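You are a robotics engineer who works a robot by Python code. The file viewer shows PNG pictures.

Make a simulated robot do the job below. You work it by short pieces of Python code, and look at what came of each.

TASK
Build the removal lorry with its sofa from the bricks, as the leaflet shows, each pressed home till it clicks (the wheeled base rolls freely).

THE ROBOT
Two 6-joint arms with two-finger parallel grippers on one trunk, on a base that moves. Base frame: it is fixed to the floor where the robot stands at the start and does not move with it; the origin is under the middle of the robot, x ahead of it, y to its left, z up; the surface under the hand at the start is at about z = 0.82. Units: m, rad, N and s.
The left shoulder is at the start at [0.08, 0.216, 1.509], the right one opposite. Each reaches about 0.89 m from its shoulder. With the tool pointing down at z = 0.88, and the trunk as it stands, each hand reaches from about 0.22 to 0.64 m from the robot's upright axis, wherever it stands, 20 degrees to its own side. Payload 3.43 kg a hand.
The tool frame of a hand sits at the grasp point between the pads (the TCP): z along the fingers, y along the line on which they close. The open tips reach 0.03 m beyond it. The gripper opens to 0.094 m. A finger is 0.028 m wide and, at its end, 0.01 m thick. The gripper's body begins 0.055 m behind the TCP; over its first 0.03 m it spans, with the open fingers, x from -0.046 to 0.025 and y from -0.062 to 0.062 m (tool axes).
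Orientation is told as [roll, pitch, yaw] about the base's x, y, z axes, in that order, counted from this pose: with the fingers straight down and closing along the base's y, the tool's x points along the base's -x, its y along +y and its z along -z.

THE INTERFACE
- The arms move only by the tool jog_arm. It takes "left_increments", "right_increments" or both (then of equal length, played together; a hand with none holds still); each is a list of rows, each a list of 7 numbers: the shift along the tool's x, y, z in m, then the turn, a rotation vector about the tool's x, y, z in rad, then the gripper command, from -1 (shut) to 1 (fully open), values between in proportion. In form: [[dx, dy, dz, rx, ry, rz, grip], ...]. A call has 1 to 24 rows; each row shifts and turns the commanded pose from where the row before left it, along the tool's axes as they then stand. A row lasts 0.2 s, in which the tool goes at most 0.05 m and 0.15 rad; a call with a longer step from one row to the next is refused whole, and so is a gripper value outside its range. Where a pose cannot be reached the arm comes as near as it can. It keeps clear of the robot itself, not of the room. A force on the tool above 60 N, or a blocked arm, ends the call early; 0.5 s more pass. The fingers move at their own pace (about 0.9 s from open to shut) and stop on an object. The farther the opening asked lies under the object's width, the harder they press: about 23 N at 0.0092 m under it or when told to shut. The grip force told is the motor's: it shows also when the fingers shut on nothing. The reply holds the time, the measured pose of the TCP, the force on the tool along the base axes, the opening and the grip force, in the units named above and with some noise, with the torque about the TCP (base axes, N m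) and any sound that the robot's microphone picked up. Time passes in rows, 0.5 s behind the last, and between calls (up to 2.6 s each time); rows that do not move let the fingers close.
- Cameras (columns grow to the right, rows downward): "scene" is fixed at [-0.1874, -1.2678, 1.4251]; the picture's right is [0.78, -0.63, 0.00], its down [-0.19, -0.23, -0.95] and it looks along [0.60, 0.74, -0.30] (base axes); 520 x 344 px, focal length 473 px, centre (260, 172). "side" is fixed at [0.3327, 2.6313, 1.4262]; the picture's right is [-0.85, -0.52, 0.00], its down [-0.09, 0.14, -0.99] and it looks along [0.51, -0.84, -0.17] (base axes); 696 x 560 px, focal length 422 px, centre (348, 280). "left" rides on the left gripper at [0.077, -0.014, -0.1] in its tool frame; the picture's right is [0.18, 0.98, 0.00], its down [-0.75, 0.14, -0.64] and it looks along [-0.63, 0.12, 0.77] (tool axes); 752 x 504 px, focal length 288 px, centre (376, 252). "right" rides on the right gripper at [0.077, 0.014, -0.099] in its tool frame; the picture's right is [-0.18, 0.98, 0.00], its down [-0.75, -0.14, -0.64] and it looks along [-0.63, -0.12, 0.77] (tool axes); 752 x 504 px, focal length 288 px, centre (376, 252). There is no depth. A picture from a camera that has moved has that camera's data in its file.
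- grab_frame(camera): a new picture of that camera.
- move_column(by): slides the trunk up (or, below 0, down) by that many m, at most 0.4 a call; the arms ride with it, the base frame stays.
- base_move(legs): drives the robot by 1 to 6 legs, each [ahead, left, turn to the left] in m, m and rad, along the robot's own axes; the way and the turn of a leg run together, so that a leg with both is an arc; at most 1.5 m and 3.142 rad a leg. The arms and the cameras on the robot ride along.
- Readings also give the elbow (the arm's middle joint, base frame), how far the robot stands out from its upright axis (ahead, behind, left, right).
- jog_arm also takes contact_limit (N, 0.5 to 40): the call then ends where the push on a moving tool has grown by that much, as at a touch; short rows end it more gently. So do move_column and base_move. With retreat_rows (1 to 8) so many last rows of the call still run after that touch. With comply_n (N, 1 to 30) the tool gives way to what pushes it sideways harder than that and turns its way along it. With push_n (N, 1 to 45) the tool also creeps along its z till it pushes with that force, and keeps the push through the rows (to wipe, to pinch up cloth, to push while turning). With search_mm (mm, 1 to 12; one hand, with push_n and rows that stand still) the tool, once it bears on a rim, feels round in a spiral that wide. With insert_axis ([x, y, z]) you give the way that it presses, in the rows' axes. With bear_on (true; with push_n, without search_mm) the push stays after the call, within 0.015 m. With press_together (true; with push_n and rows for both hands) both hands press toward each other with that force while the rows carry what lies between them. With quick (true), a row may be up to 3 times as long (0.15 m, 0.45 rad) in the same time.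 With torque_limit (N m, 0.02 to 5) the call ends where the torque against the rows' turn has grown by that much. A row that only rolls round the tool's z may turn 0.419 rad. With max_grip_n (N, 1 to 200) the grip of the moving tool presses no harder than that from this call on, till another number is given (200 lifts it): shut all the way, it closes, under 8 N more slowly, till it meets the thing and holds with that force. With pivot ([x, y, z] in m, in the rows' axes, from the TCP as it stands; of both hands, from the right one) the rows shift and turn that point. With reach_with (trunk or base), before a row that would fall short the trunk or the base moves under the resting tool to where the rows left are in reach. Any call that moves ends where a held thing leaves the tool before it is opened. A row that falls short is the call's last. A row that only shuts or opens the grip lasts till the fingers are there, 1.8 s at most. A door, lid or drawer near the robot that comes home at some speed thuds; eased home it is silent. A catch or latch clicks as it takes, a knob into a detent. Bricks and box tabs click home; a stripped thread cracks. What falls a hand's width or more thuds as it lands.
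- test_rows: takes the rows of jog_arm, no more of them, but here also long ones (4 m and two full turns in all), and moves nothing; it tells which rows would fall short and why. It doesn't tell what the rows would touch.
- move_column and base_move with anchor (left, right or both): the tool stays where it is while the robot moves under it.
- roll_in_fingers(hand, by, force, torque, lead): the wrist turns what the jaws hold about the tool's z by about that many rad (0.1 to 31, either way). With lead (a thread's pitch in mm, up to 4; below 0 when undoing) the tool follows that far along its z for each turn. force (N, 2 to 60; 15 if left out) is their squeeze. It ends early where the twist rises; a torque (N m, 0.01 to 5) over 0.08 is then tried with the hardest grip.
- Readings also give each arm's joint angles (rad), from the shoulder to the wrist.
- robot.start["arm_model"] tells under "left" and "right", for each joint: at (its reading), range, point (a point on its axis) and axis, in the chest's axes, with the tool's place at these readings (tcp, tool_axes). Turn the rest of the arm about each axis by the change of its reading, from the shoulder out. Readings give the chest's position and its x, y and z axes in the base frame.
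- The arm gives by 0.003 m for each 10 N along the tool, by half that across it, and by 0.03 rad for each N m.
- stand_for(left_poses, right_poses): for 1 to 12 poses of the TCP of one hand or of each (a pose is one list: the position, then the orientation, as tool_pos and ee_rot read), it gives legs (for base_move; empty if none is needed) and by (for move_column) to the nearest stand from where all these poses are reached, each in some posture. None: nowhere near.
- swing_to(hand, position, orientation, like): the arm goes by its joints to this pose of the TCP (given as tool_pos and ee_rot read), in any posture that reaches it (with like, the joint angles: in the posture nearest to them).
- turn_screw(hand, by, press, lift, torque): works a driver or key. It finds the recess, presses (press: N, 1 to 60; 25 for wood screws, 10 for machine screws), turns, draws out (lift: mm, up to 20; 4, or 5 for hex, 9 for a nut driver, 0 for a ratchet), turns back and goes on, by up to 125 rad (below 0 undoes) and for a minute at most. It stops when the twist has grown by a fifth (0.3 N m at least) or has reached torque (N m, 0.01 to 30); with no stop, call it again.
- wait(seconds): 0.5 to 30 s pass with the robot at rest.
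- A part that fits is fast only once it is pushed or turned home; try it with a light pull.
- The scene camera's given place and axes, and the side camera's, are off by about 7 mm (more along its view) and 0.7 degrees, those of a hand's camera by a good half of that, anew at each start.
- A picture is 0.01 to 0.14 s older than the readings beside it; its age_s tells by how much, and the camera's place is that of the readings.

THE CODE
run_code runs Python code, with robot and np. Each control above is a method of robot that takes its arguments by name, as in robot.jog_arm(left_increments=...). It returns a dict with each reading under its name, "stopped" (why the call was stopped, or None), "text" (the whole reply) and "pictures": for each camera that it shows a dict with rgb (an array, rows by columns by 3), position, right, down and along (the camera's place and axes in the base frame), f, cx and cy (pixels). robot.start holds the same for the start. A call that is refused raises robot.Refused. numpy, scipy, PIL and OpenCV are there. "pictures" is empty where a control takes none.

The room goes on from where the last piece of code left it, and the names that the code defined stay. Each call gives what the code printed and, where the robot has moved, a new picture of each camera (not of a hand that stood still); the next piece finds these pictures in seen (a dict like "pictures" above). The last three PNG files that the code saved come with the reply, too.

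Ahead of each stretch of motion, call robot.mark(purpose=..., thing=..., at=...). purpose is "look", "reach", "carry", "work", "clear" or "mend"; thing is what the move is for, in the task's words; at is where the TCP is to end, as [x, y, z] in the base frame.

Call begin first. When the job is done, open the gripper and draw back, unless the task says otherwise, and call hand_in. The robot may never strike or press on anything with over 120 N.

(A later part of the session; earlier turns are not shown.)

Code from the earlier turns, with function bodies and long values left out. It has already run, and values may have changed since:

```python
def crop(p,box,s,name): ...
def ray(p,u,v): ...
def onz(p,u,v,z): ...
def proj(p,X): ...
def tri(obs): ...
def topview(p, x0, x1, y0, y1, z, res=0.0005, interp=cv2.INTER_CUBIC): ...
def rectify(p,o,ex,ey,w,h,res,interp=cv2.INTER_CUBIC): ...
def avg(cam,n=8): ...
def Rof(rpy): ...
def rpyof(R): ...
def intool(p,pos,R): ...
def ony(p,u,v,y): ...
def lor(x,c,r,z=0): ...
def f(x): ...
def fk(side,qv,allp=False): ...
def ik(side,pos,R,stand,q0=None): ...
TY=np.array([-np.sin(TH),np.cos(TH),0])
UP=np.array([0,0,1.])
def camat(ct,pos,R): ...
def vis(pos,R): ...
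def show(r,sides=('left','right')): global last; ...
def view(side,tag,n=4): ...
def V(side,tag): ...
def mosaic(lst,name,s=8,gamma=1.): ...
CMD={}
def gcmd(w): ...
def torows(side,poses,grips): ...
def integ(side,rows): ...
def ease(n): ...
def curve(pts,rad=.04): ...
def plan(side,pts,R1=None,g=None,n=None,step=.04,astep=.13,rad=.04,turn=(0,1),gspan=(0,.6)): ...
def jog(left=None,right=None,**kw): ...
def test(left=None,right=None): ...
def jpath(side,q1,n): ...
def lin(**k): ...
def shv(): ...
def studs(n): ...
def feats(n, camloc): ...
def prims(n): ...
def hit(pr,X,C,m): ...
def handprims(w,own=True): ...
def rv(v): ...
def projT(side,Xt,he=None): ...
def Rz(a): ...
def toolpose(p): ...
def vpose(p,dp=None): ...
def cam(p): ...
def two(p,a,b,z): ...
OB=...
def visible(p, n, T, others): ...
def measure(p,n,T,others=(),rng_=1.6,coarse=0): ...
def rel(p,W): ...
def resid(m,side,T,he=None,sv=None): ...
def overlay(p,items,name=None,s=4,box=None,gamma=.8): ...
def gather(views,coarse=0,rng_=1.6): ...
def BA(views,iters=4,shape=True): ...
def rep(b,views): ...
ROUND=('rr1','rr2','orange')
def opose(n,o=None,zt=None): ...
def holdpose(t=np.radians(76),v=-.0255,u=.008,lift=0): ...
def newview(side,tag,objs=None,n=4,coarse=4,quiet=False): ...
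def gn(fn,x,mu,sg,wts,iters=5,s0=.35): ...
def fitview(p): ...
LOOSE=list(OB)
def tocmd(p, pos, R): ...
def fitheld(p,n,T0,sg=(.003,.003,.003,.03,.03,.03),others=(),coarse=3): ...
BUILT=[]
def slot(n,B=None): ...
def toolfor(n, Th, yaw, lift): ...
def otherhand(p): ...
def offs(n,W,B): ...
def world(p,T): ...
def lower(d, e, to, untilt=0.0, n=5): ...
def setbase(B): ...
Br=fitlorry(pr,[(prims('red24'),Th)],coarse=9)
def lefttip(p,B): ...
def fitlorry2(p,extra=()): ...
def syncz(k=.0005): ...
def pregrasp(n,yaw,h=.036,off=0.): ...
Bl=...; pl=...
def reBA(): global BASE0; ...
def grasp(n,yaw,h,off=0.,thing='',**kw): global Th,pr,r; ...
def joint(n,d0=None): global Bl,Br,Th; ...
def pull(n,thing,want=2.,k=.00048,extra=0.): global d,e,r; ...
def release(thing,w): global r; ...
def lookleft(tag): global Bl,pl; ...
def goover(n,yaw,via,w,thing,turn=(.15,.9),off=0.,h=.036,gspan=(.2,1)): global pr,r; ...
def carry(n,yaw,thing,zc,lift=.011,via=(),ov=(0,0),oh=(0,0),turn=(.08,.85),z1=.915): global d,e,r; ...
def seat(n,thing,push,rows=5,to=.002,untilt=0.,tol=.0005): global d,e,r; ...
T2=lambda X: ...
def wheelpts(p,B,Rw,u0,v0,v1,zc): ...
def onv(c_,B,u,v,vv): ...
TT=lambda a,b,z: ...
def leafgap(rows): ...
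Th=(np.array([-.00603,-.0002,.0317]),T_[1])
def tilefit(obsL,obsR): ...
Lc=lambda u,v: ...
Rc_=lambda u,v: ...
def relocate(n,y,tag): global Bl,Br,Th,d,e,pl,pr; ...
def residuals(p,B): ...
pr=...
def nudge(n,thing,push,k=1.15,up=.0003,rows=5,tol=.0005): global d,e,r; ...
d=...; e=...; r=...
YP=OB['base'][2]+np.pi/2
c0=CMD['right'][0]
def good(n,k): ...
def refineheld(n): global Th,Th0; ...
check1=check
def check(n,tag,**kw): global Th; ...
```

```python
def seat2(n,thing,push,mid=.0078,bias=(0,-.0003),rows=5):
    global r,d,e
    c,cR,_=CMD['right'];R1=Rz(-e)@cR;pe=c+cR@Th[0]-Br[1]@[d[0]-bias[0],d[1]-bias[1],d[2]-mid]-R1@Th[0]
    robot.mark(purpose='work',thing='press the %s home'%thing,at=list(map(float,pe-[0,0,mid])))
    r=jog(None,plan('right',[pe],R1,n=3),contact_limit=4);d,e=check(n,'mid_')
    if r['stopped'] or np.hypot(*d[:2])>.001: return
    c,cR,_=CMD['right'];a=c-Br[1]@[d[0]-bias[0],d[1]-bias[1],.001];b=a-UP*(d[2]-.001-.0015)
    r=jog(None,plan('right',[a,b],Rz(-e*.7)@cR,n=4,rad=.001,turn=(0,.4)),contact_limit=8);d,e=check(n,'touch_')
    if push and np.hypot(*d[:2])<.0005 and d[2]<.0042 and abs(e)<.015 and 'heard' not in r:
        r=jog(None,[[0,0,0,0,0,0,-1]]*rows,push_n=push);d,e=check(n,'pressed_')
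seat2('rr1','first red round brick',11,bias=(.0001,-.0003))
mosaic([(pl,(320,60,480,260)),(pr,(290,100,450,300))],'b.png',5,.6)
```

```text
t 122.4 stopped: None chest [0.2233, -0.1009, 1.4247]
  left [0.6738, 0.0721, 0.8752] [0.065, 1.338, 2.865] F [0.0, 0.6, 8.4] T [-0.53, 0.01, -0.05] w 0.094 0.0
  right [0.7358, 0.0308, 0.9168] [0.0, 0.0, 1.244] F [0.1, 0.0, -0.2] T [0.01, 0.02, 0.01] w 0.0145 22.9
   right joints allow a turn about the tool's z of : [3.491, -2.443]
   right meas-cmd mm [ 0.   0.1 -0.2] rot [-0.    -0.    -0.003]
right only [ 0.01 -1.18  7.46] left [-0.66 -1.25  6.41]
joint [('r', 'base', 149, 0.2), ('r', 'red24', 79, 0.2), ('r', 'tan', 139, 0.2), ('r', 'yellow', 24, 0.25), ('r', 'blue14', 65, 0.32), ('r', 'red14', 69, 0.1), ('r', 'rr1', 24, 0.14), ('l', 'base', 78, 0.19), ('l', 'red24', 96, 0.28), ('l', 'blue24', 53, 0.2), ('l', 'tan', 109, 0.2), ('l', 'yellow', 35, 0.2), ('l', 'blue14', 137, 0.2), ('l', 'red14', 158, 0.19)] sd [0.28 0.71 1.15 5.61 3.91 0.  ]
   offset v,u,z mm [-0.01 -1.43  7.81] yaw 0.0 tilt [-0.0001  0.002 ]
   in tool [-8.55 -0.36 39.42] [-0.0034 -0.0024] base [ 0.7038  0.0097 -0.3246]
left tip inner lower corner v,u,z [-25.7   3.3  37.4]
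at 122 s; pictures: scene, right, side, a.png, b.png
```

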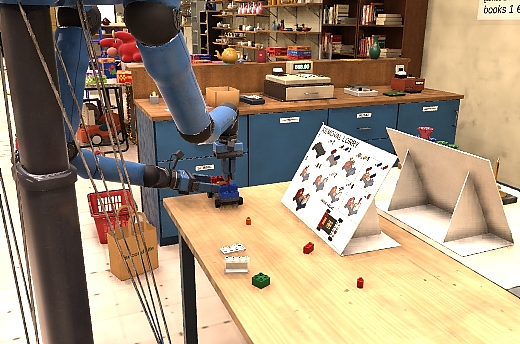

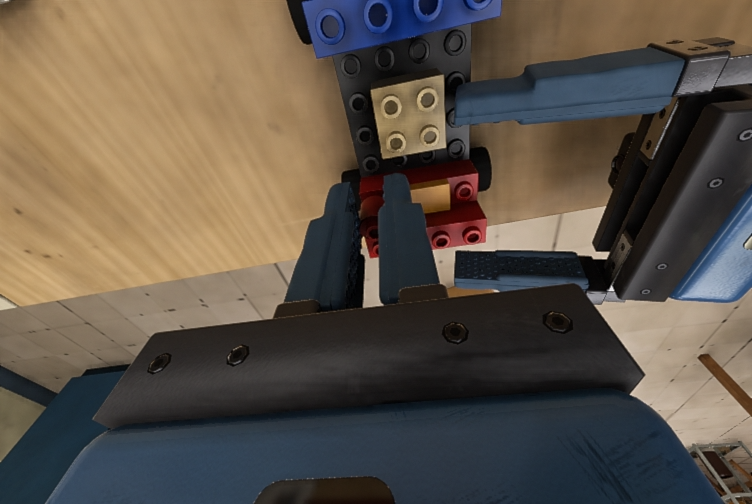

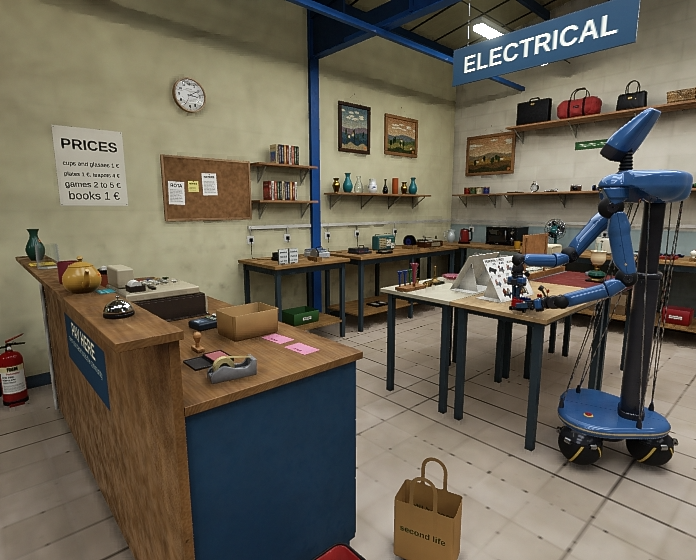

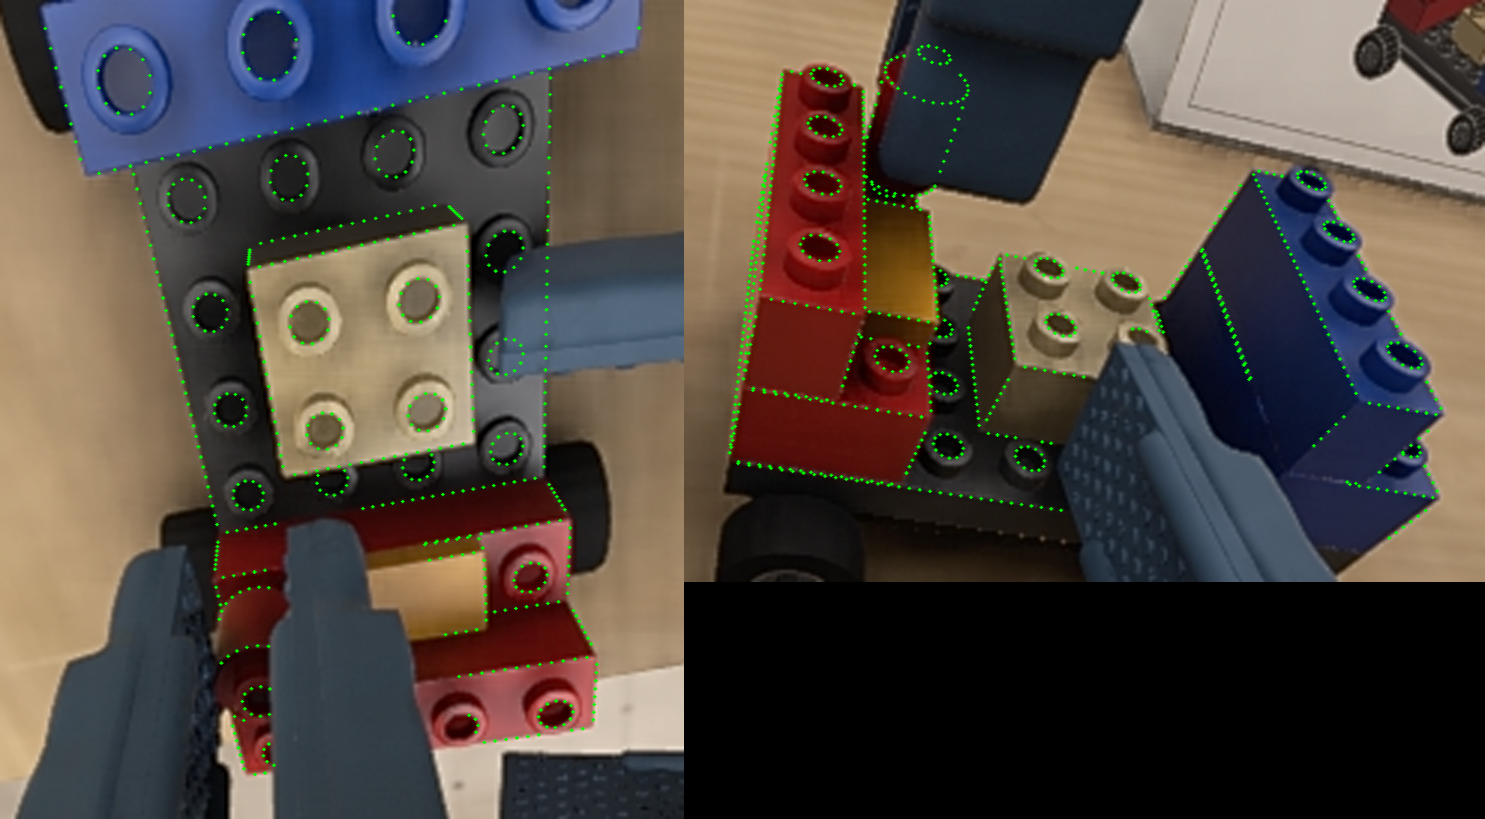

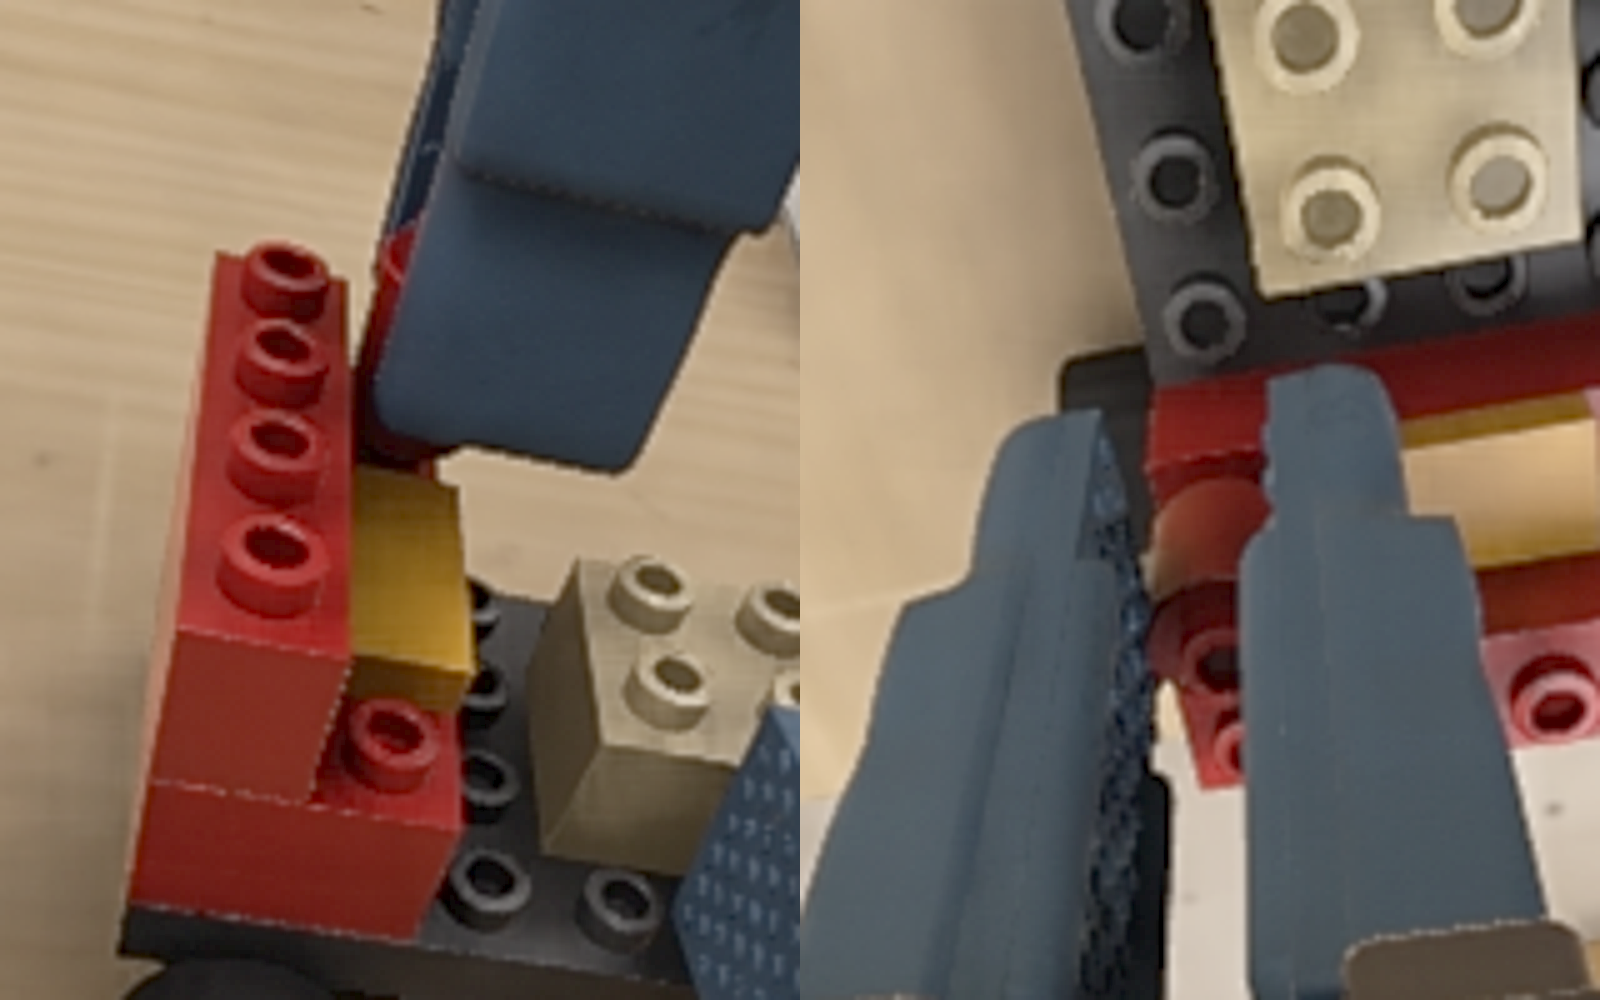

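```python
def seat3(n,push,bias=(0,0),rows=5,to=.0015):
    global r,d,e
    c,cR,_=CMD['right'];a=c-Br[1]@[d[0]-bias[0],d[1]-bias[1],.001];b=a-UP*(d[2]-.001-to)
    r=jog(None,plan('right',[a,b],Rz(-e*.7)@cR,n=4,rad=.001,turn=(0,.4)),contact_limit=8);d,e=check(n,'touch_')
    if push and np.hypot(*d[:2])<.00055 and d[2]<.0043 and abs(e)<.015 and 'heard' not in r:
        r=jog(None,[[0,0,0,0,0,0,-1]]*rows,push_n=push);d,e=check(n,'pressed_')
d=np.array([0,-.00133,.0077])
seat3('rr1',11,bias=(.0001,-.0001))
mosaic([(pl,(320,60,480,260)),(pr,(290,100,450,300))],'b.png',5,.6)
```

```text
t 123.5 stopped: None chest [0.2228, -0.101, 1.4247]
  left [0.6737, 0.0725, 0.8748] [0.056, 1.338, 2.858] F [-1.0, 2.0, 8.0] T [-0.45, -0.05, -0.08] w 0.0933 0.0
  right [0.7373, 0.032, 0.9125] [-0.002, 0.0, 1.244] F [-1.1, -1.8, 2.5] T [-0.04, 0.01, -0.01] w 0.0145 23.5
   right joints allow a turn about the tool's z of : [3.491, -2.443]
   right meas-cmd mm [1.  0.2 1.8] rot [-0.0006 -0.0019 -0.003 ]
right only [-0.09  0.15  2.68] left None
joint [('r', 'base', 148, 0.39), ('r', 'red24', 79, 0.2), ('r', 'tan', 135, 0.2), ('r', 'yellow', 24, 0.25), ('r', 'blue14', 58, 0.4), ('r', 'red14', 69, 0.2), ('r', 'rr1', 24, 0.19), ('l', 'base', 81, 0.11), ('l', 'red24', 95, 0.28), ('l', 'blue24', 54, 0.3), ('l', 'tan', 108, 0.2), ('l', 'yellow', 24, 0.1), ('l', 'blue14', 143, 0.11), ('l', 'red14', 150, 0.19)] sd [0.3  0.72 1.16 5.62 3.91 0.  ]
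   offset v,u,z mm [-0.07  0.02  2.86] yaw 0.0 tilt [-0.0023  0.0034]
   in tool [-8.67 -0.36 39.58] [-0.0037 -0.0018] base [ 0.7046  0.0094 -0.3245]
left tip inner lower corner v,u,z [-25.8   3.1  37.5]
t 124.8 stopped: None chest [0.222, -0.1009, 1.4229]
  left [0.6736, 0.0727, 0.8749] [0.045, 1.337, 2.85] F [-0.3, 2.0, 7.0] T [-0.41, -0.08, 0.06] w 0.0932 0.3
  right [0.738, 0.0319, 0.9102] [-0.002, -0.002, 1.247] F [-1.9, -1.8, 11.1] T [0.0, 0.13, 0.02] w 0.0145 22.9
   left_mean force : [0.25, 2.03, 7.51]
   right_mean force : [-2.2, -1.49, 7.09]
   right joints allow a turn about the tool's z of : [3.491, -2.443]
   heard : click
   right meas-cmd mm [ 1.7  0.1 -0.5] rot [ 0.0013 -0.0025  0.    ]
right only [ 0.23  0.19 -0.3 ] left None
joint [('r', 'base', 150, 0.3), ('r', 'red24', 76, 0.2), ('r', 'tan', 138, 0.2), ('r', 'yellow', 24, 0.3), ('r', 'blue14', 58, 0.31), ('r', 'red14', 72, 0.1), ('r', 'rr1', 22, 0.13), ('l', 'base', 81, 0.11), ('l', 'red24', 96, 0.21), ('l', 'blue24', 51, 0.32), ('l', 'tan', 108, 0.2), ('l', 'yellow', 24, 0.15), ('l', 'blue14', 141, 0.19), ('l', 'red14', 146, 0.19)] sd [0.33 0.89 1.35 5.71 3.88 0.  ]
   offset v,u,z mm [ 0.23  0.08 -0.12] yaw 0.0 tilt [ 0.0001 -0.0002]
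   in tool [-8.73 -0.47 39.58] [-0.0026 -0.0028] base [ 0.7049  0.01   -0.3224]
left tip inner lower corner v,u,z [-25.9   3.1  37.5]
at 125 s; pictures: scene, right, side, a.png, b.png
```

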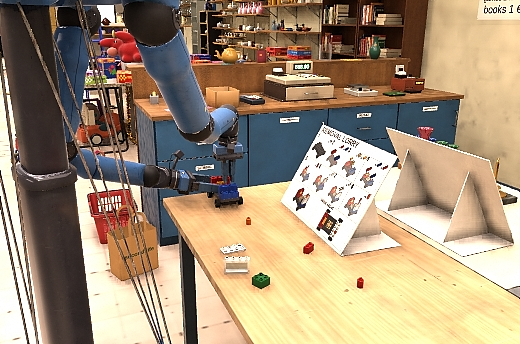

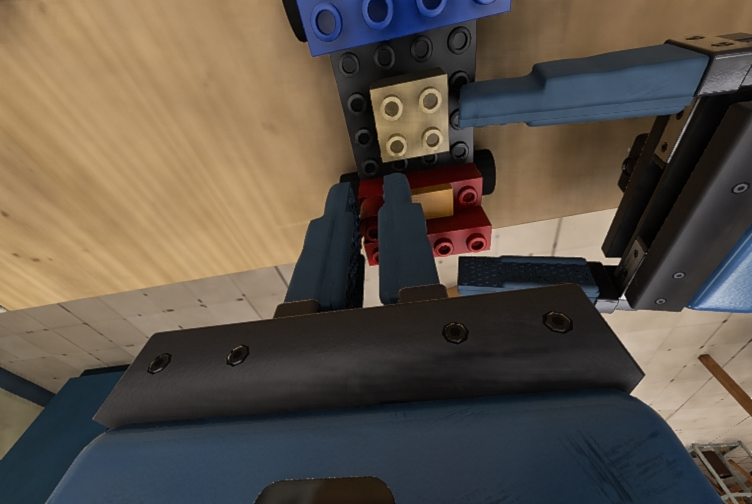

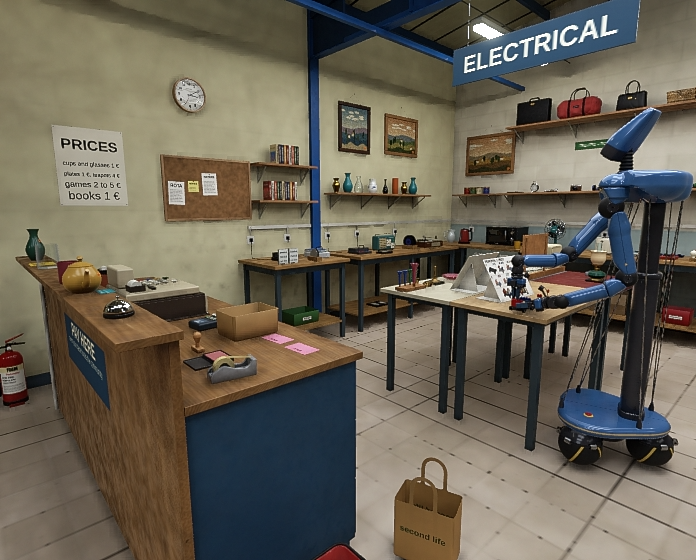

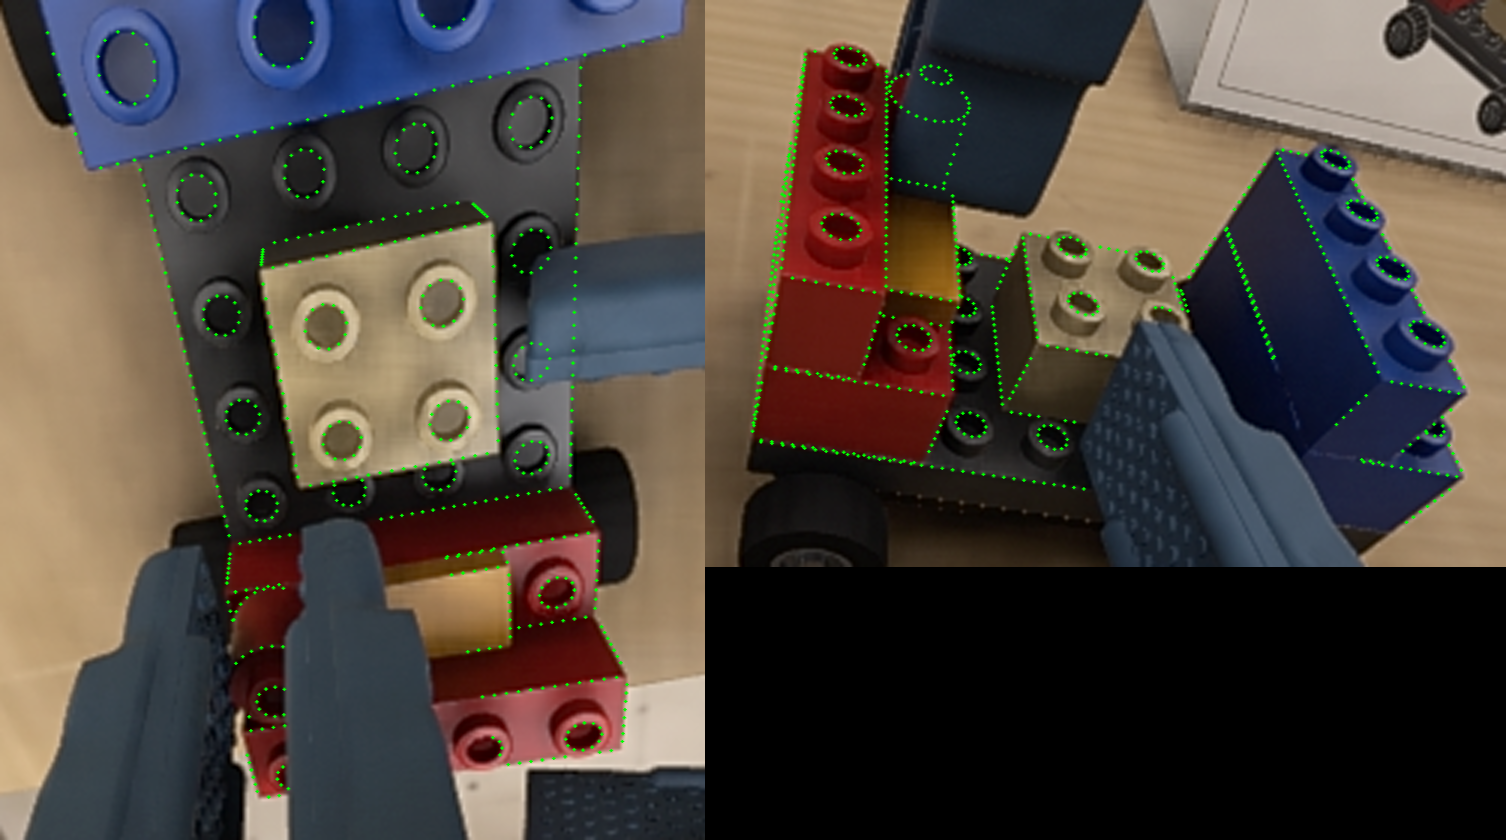

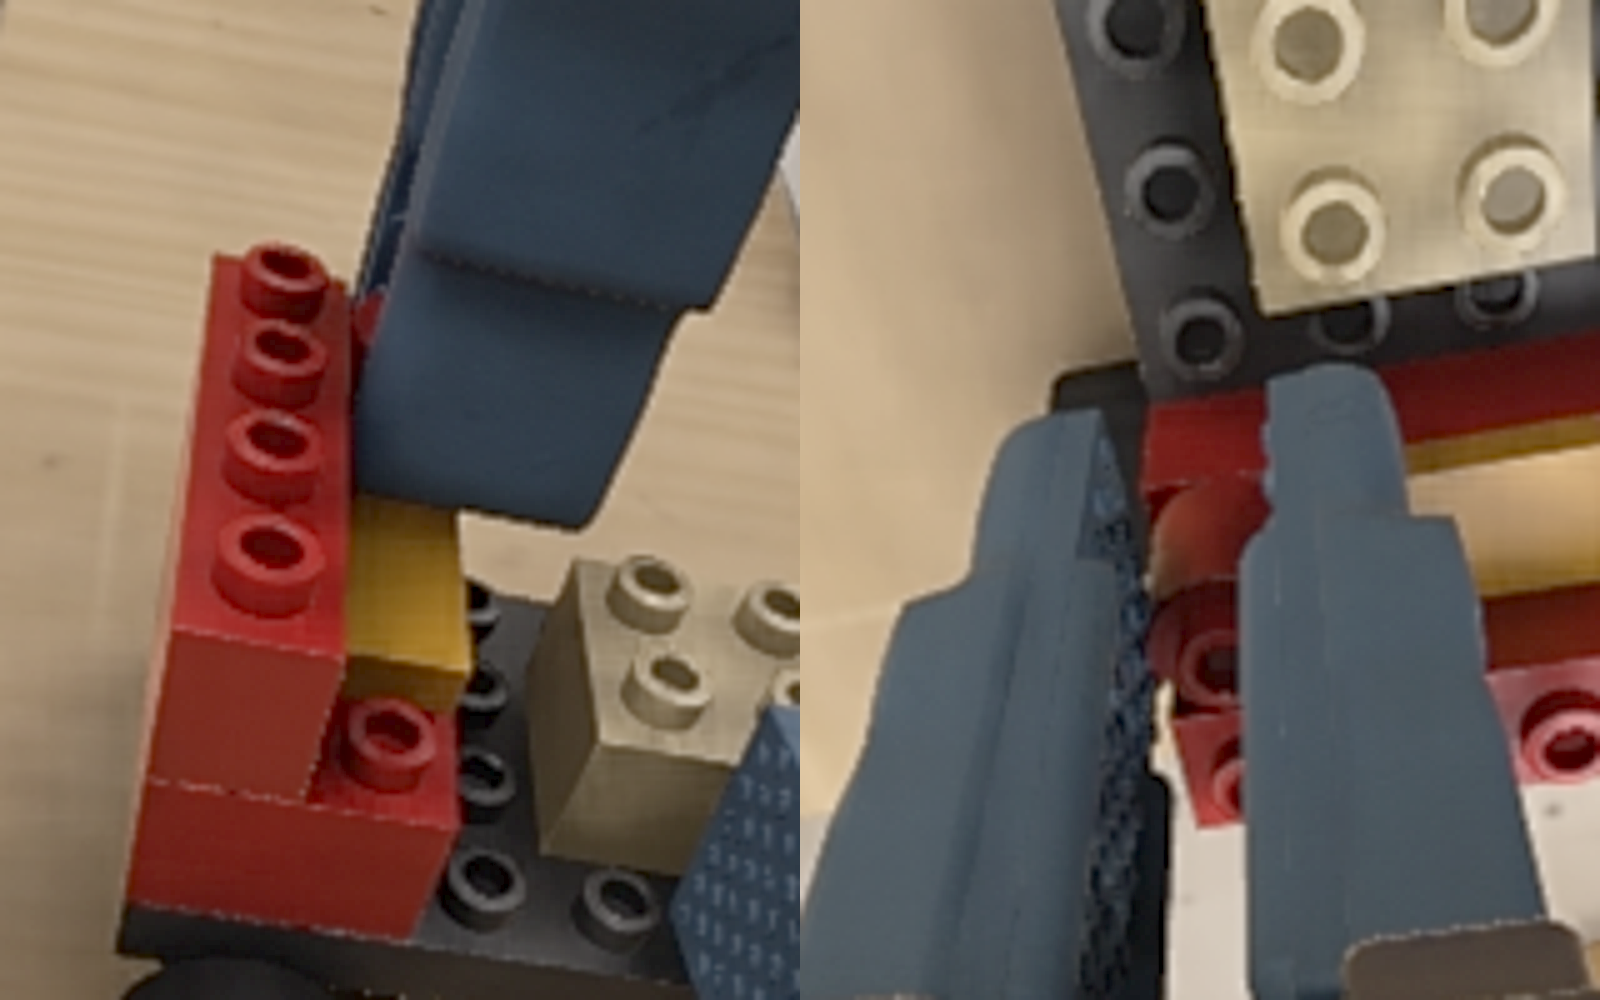

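```python
BUILT.append('rr1');F=pull('rr1','first red round brick',want=1.2)
if F<-.3 and d[2]<.0008 and 'heard' not in r:
    release('first red round brick',.022);c0=CMD['right'][0];YP=OB['base'][2]+np.pi/2
    goover('rr2',YP,[c0-TY*.005+UP*.05,TT(.69,.10,.955)],.032,'second red round brick',off=.009,gspan=(.3,1));lookleft('after_rr1');residuals(pl,Bl)
    if good('rr2',45):
        reBA();grasp('rr2',YP,.0109,off=.009,thing='second red round brick');refineheld('rr2')
```

```text
t 125.7 stopped: None chest [0.2243, -0.1003, 1.4231]
  left [0.6736, 0.0722, 0.8747] [0.063, 1.335, 2.863] F [-1.4, 1.9, 8.9] T [-0.48, -0.03, -0.06] w 0.0939 0.1
  right [0.7371, 0.0317, 0.9086] [-0.003, 0.003, 1.244] F [0.8, -1.4, -2.7] T [-0.08, 0.0, 0.01] w 0.0145 23.0
   right joints allow a turn about the tool's z of : [3.491, -2.443]
   right meas-cmd mm [ 0.8 -0.1 -1.5] rot [-0.0038 -0.0019 -0.003 ]
right only [ 0.18  0.19 -0.29] left None
joint [('r', 'base', 152, 0.3), ('r', 'red24', 76, 0.2), ('r', 'tan', 138, 0.25), ('r', 'yellow', 24, 0.3), ('r', 'blue14', 58, 0.4), ('r', 'red14', 70, 0.1), ('r', 'rr1', 22, 0.14), ('l', 'base', 79, 0.11), ('l', 'red24', 95, 0.2), ('l', 'blue24', 54, 0.3), ('l', 'tan', 107, 0.2), ('l', 'yellow', 22, 0.1), ('l', 'blue14', 140, 0.1), ('l', 'red14', 145, 0.19)] sd [0.33 0.89 1.36 5.7  3.88 0.  ]
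   offset v,u,z mm [ 0.22  0.06 -0.07] yaw 0.0 tilt [-0.0019  0.005 ]
   in tool [-8.73 -0.52 39.54] [-0.0029 -0.0025] base [ 0.7046  0.0097 -0.3234]
left tip inner lower corner v,u,z [-25.8   3.2  37.5]
t 126.8 stopped: None chest [0.2242, -0.1002, 1.4232]
  left [0.6736, 0.0721, 0.8747] [0.063, 1.337, 2.863] F [-1.7, 0.9, 8.2] T [-0.48, -0.01, -0.02] w 0.0939 0.1
  right [0.7365, 0.0335, 0.91] [-0.003, 0.003, 1.244] F [1.3, -0.2, 0.1] T [-0.01, -0.04, 0.01] w 0.0216 0.1
   left_mean force : [-1.08, 0.7, 8.3]
   right_mean force : [-0.01, -0.88, -0.85]
   right joints allow a turn about the tool's z of : [3.491, -2.443]
   right meas-cmd mm [ 0.2  1.7 -0.1] rot [-0.0038 -0.0019 -0.003 ]
rows 22
t 131.5 stopped: None chest [0.2242, -0.1003, 1.4232]
  left [0.6737, 0.072, 0.8747] [0.064, 1.337, 2.863] F [0.3, -0.3, 7.7] T [-0.53, -0.01, -0.06] w 0.0939 0.1
  right [0.6257, -0.6547, 0.8842] [-0.002, -0.001, 1.245] F [0.1, -0.9, 0.0] T [0.0, 0.0, 0.01] w 0.0314 0.2
   right joints allow a turn about the tool's z of : [5.061, -0.873]
   right meas-cmd mm [-0.4  1.6  0.7] rot [ 0.0003 -0.0022 -0.0024]
right pre_rr2 [ 0.3 -1.6  2.1  0.6  1.2  1.6] {'rr2': (66, 0.21), 'green': (101, 0.12)}
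left lorry shift [-0.28 -2.18  0.4   0.75  0.17 -1.58] sd [0.07 0.06 0.06 0.8  0.98 0.93] {'base': (79, 0.11), 'red24': (98, 0.28), 'blue24': (54, 0.3), 'tan': (105, 0.2), 'yellow': (34, 0.25), 'blue14': (136, 0.11), 'red14': (163, 0.19), 'rr1': (38, 0.15)}
left tip inner lower corner v,u,z [-25.8   3.3  37.5]
red24   offset v,u,z mm [-0.35  0.05  0.2 ] yaw 0.001 tilt [0.0019 0.0004]
blue24   offset v,u,z mm [ 0.31 -0.31 -0.44] yaw 0.0004 tilt [0.001  0.0003]
tan   offset v,u,z mm [0.11 0.05 0.11] yaw -0.001 tilt [ 0.0001 -0.0001]
yellow   offset v,u,z mm [-0.16  0.05  0.33] yaw 0.0007 tilt [-0.0007 -0.0001]
blue14   offset v,u,z mm [ 0.24 -0.29 -0.2 ] yaw -0.0008 tilt [ 0.0012 -0.0004]
red14   offset v,u,z mm [-0.26  0.02  0.13] yaw -0.001 tilt [ 0.0007 -0.0003]
rr1   offset v,u,z mm [-0.18  0.08 -0.01] yaw 0.0 tilt [-0.0006  0.    ]
HE [-7.21  1.55  4.31  2.43  7.85  0.59  0.14  0.15] {'H': 18.7, 'hs': 4.36, 'rh': 2.88, 'rs': 4.6, 'gap': 0.27, 'hp': 5.94, 'hw': 38.57, 'deck': 31.77, 'rr': 7.64, 'zt': 818.74, 'fw': 13.44, 'fz': 28.78}
delta [-0.0003 -0.     -0.0281]
t 133.5 stopped: None chest [0.2241, -0.1004, 1.4232]
  left [0.6736, 0.072, 0.8747] [0.063, 1.338, 2.865] F [-1.6, 1.0, 8.6] T [-0.52, -0.04, -0.06] w 0.0939 0.1
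  right [0.6269, -0.6564, 0.8569] [-0.004, -0.001, 1.245] F [0.1, -0.1, -1.4] T [-0.02, 0.04, 0.04] w 0.0148 22.7
   right joints allow a turn about the tool's z of : [5.061, -0.873]
   right meas-cmd mm [ 1.1 -0.1  1.5] rot [ 0.0008 -0.0043 -0.0031]
held rr2 bottom centre in tool [-8.44 -0.28 37.79] tilt [-0.0005 -0.0026] xaxis [-0.3207 -0.9472  0.0026] sd [0.53 0.26 0.83 4.9  4.77 0.  ] 18 0.15
['green'] [-8.6465  0.8301 37.9972]
held rr2 bottom centre in tool [-8.56 -0.32 37.99] tilt [-0.0008 -0.0021] xaxis [-0.3206 -0.9472  0.0023] sd [0.21 0.2  0.24 2.98 2.93 0.  ] 19 0.19
at 134 s; pictures: scene, right, side, a.png, c.png, b.png
```

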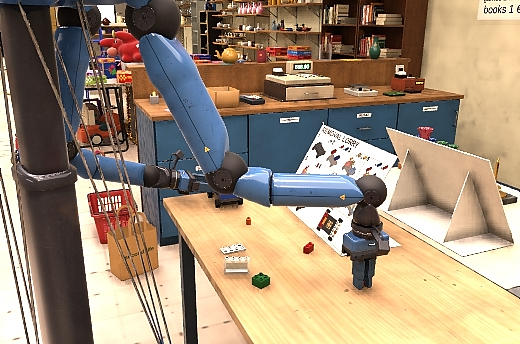

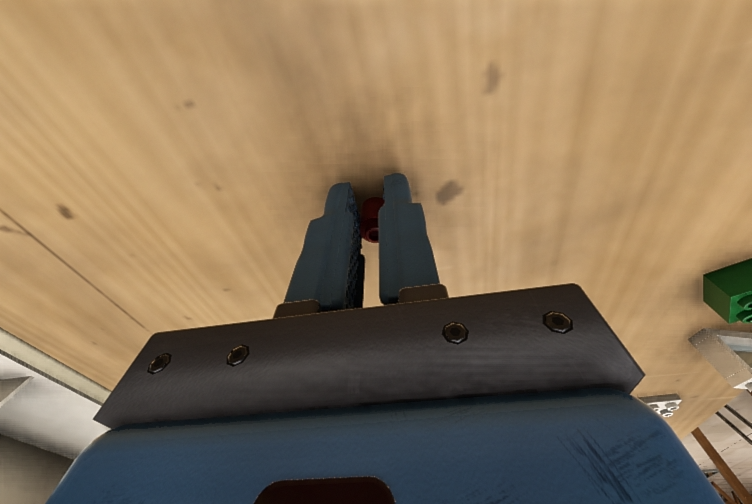

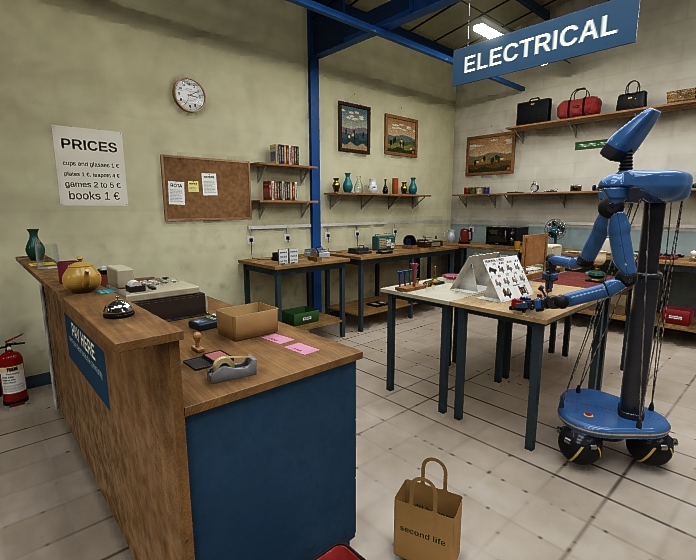

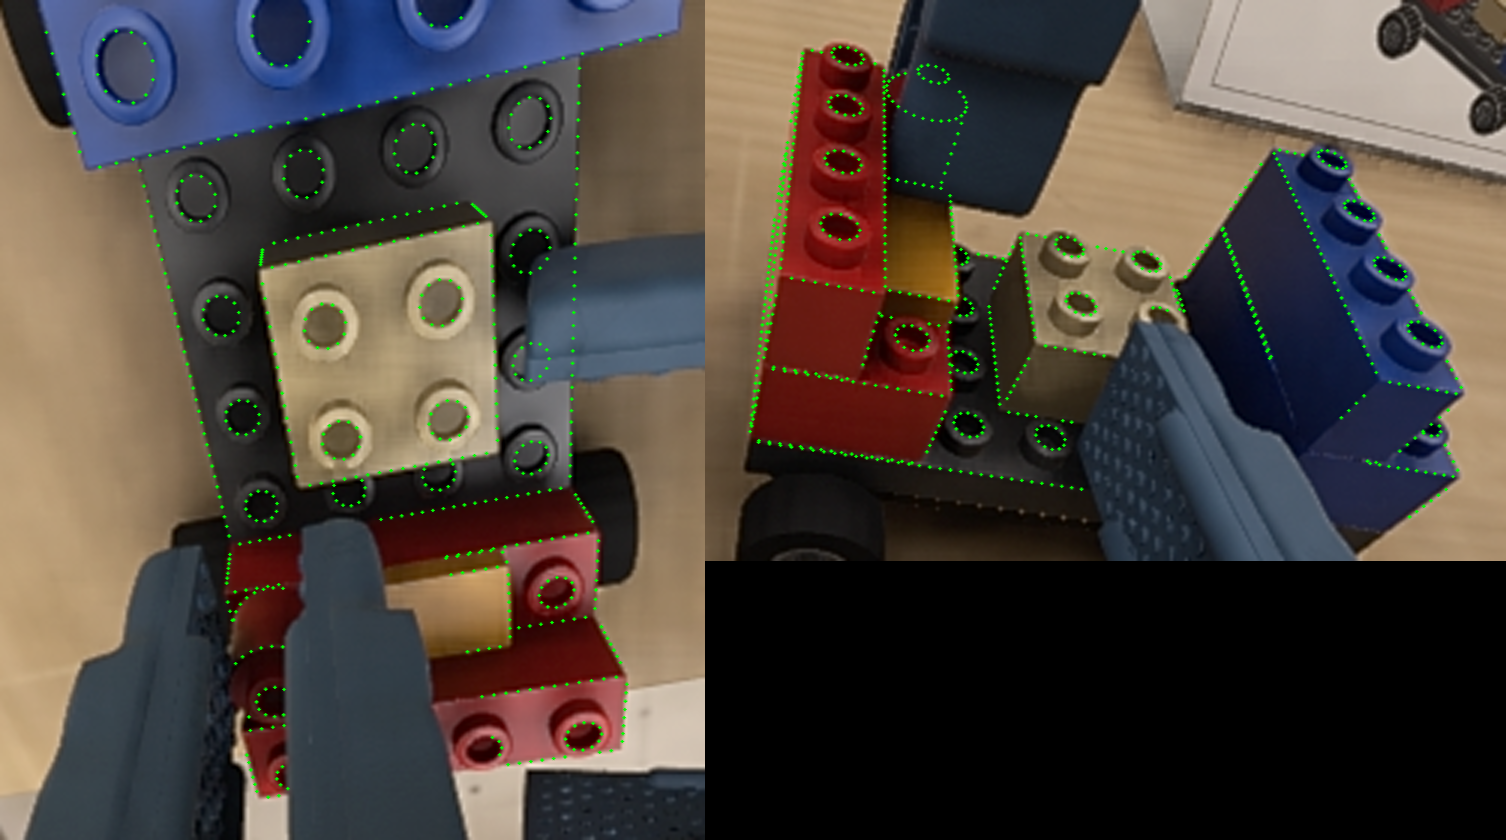

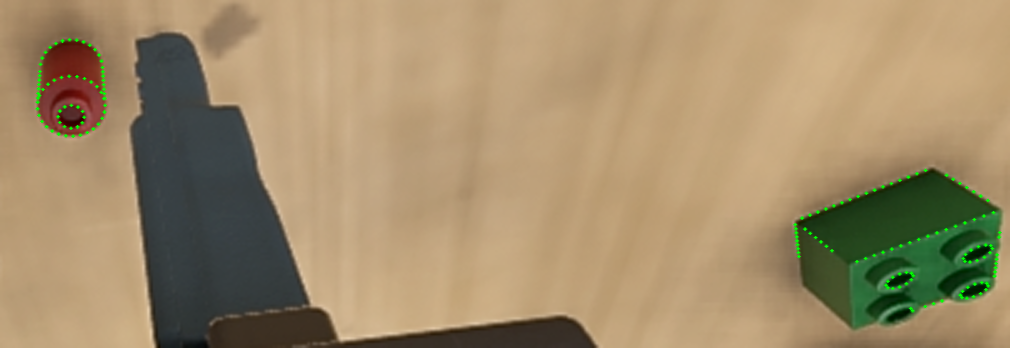

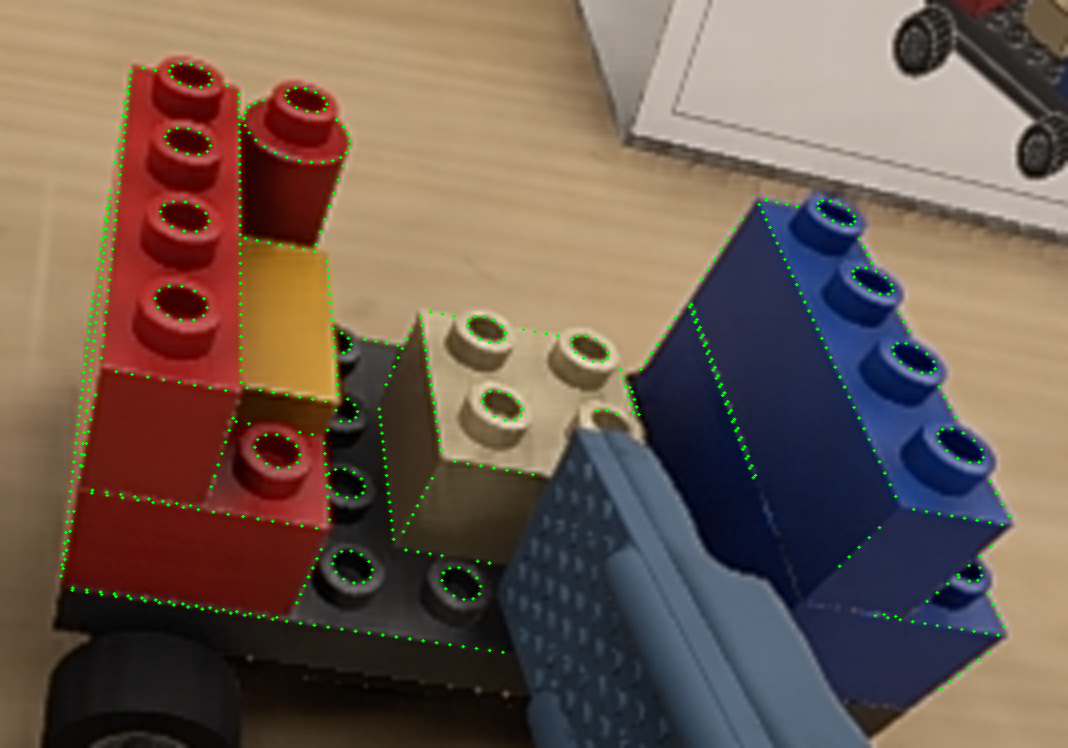

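```python
carry('rr2',YP,'second red round brick (near armrest)',.96,lift=.009,via=[TT(.66,.10,.958)],ov=(0,-.006),oh=(-.001,-.0025),z1=.92)
mosaic([(pl,(320,60,480,260)),(pr,(290,100,450,300))],'b.png',5,.6)
```

```text
rows 23
t 138.4 stopped: None chest [0.2242, -0.1004, 1.4232]
  left [0.6737, 0.072, 0.8747] [0.066, 1.337, 2.864] F [-0.1, 0.7, 8.9] T [-0.47, -0.02, -0.08] w 0.0939 0.0
  right [0.691, 0.0454, 0.9194] [-0.004, -0.001, 1.245] F [0.5, -0.4, 0.2] T [0.02, 0.03, 0.01] w 0.0148 23.0
   right joints allow a turn about the tool's z of : [3.491, -2.443]
   right meas-cmd mm [1.2 0.2 2.2] rot [-0.0003 -0.0041 -0.0024]
right only [-0.87 -1.04 10.33] left [-0.85 -0.83 10.29]
joint [('r', 'base', 123, 0.19), ('r', 'red24', 44, 0.2), ('r', 'blue24', 17, 0.1), ('r', 'tan', 144, 0.21), ('r', 'blue14', 112, 0.29), ('r', 'red14', 10, 0.12), ('r', 'rr1', 29, 0.4), ('r', 'rr2', 20, 0.15), ('l', 'base', 55, 0.19), ('l', 'red24', 78, 0.29), ('l', 'blue24', 31, 0.18), ('l', 'tan', 12, 0.16), ('l', 'blue14', 98, 0.15), ('l', 'red14', 154, 0.19)] sd [0.32 0.81 1.27 5.77 3.89 0.  ]
   offset v,u,z mm [-0.89 -1.26 10.71] yaw 0.0 tilt [-0.0009 -0.0001]
   in tool [-8.39 -0.38 37.63] [-0.0025 -0.0021] base [ 0.7047  0.0091 -0.3251]
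left tip inner lower corner v,u,z [-25.8   3.3  37.4]
at 139 s; pictures: scene, right, side, a.png, b.png
```

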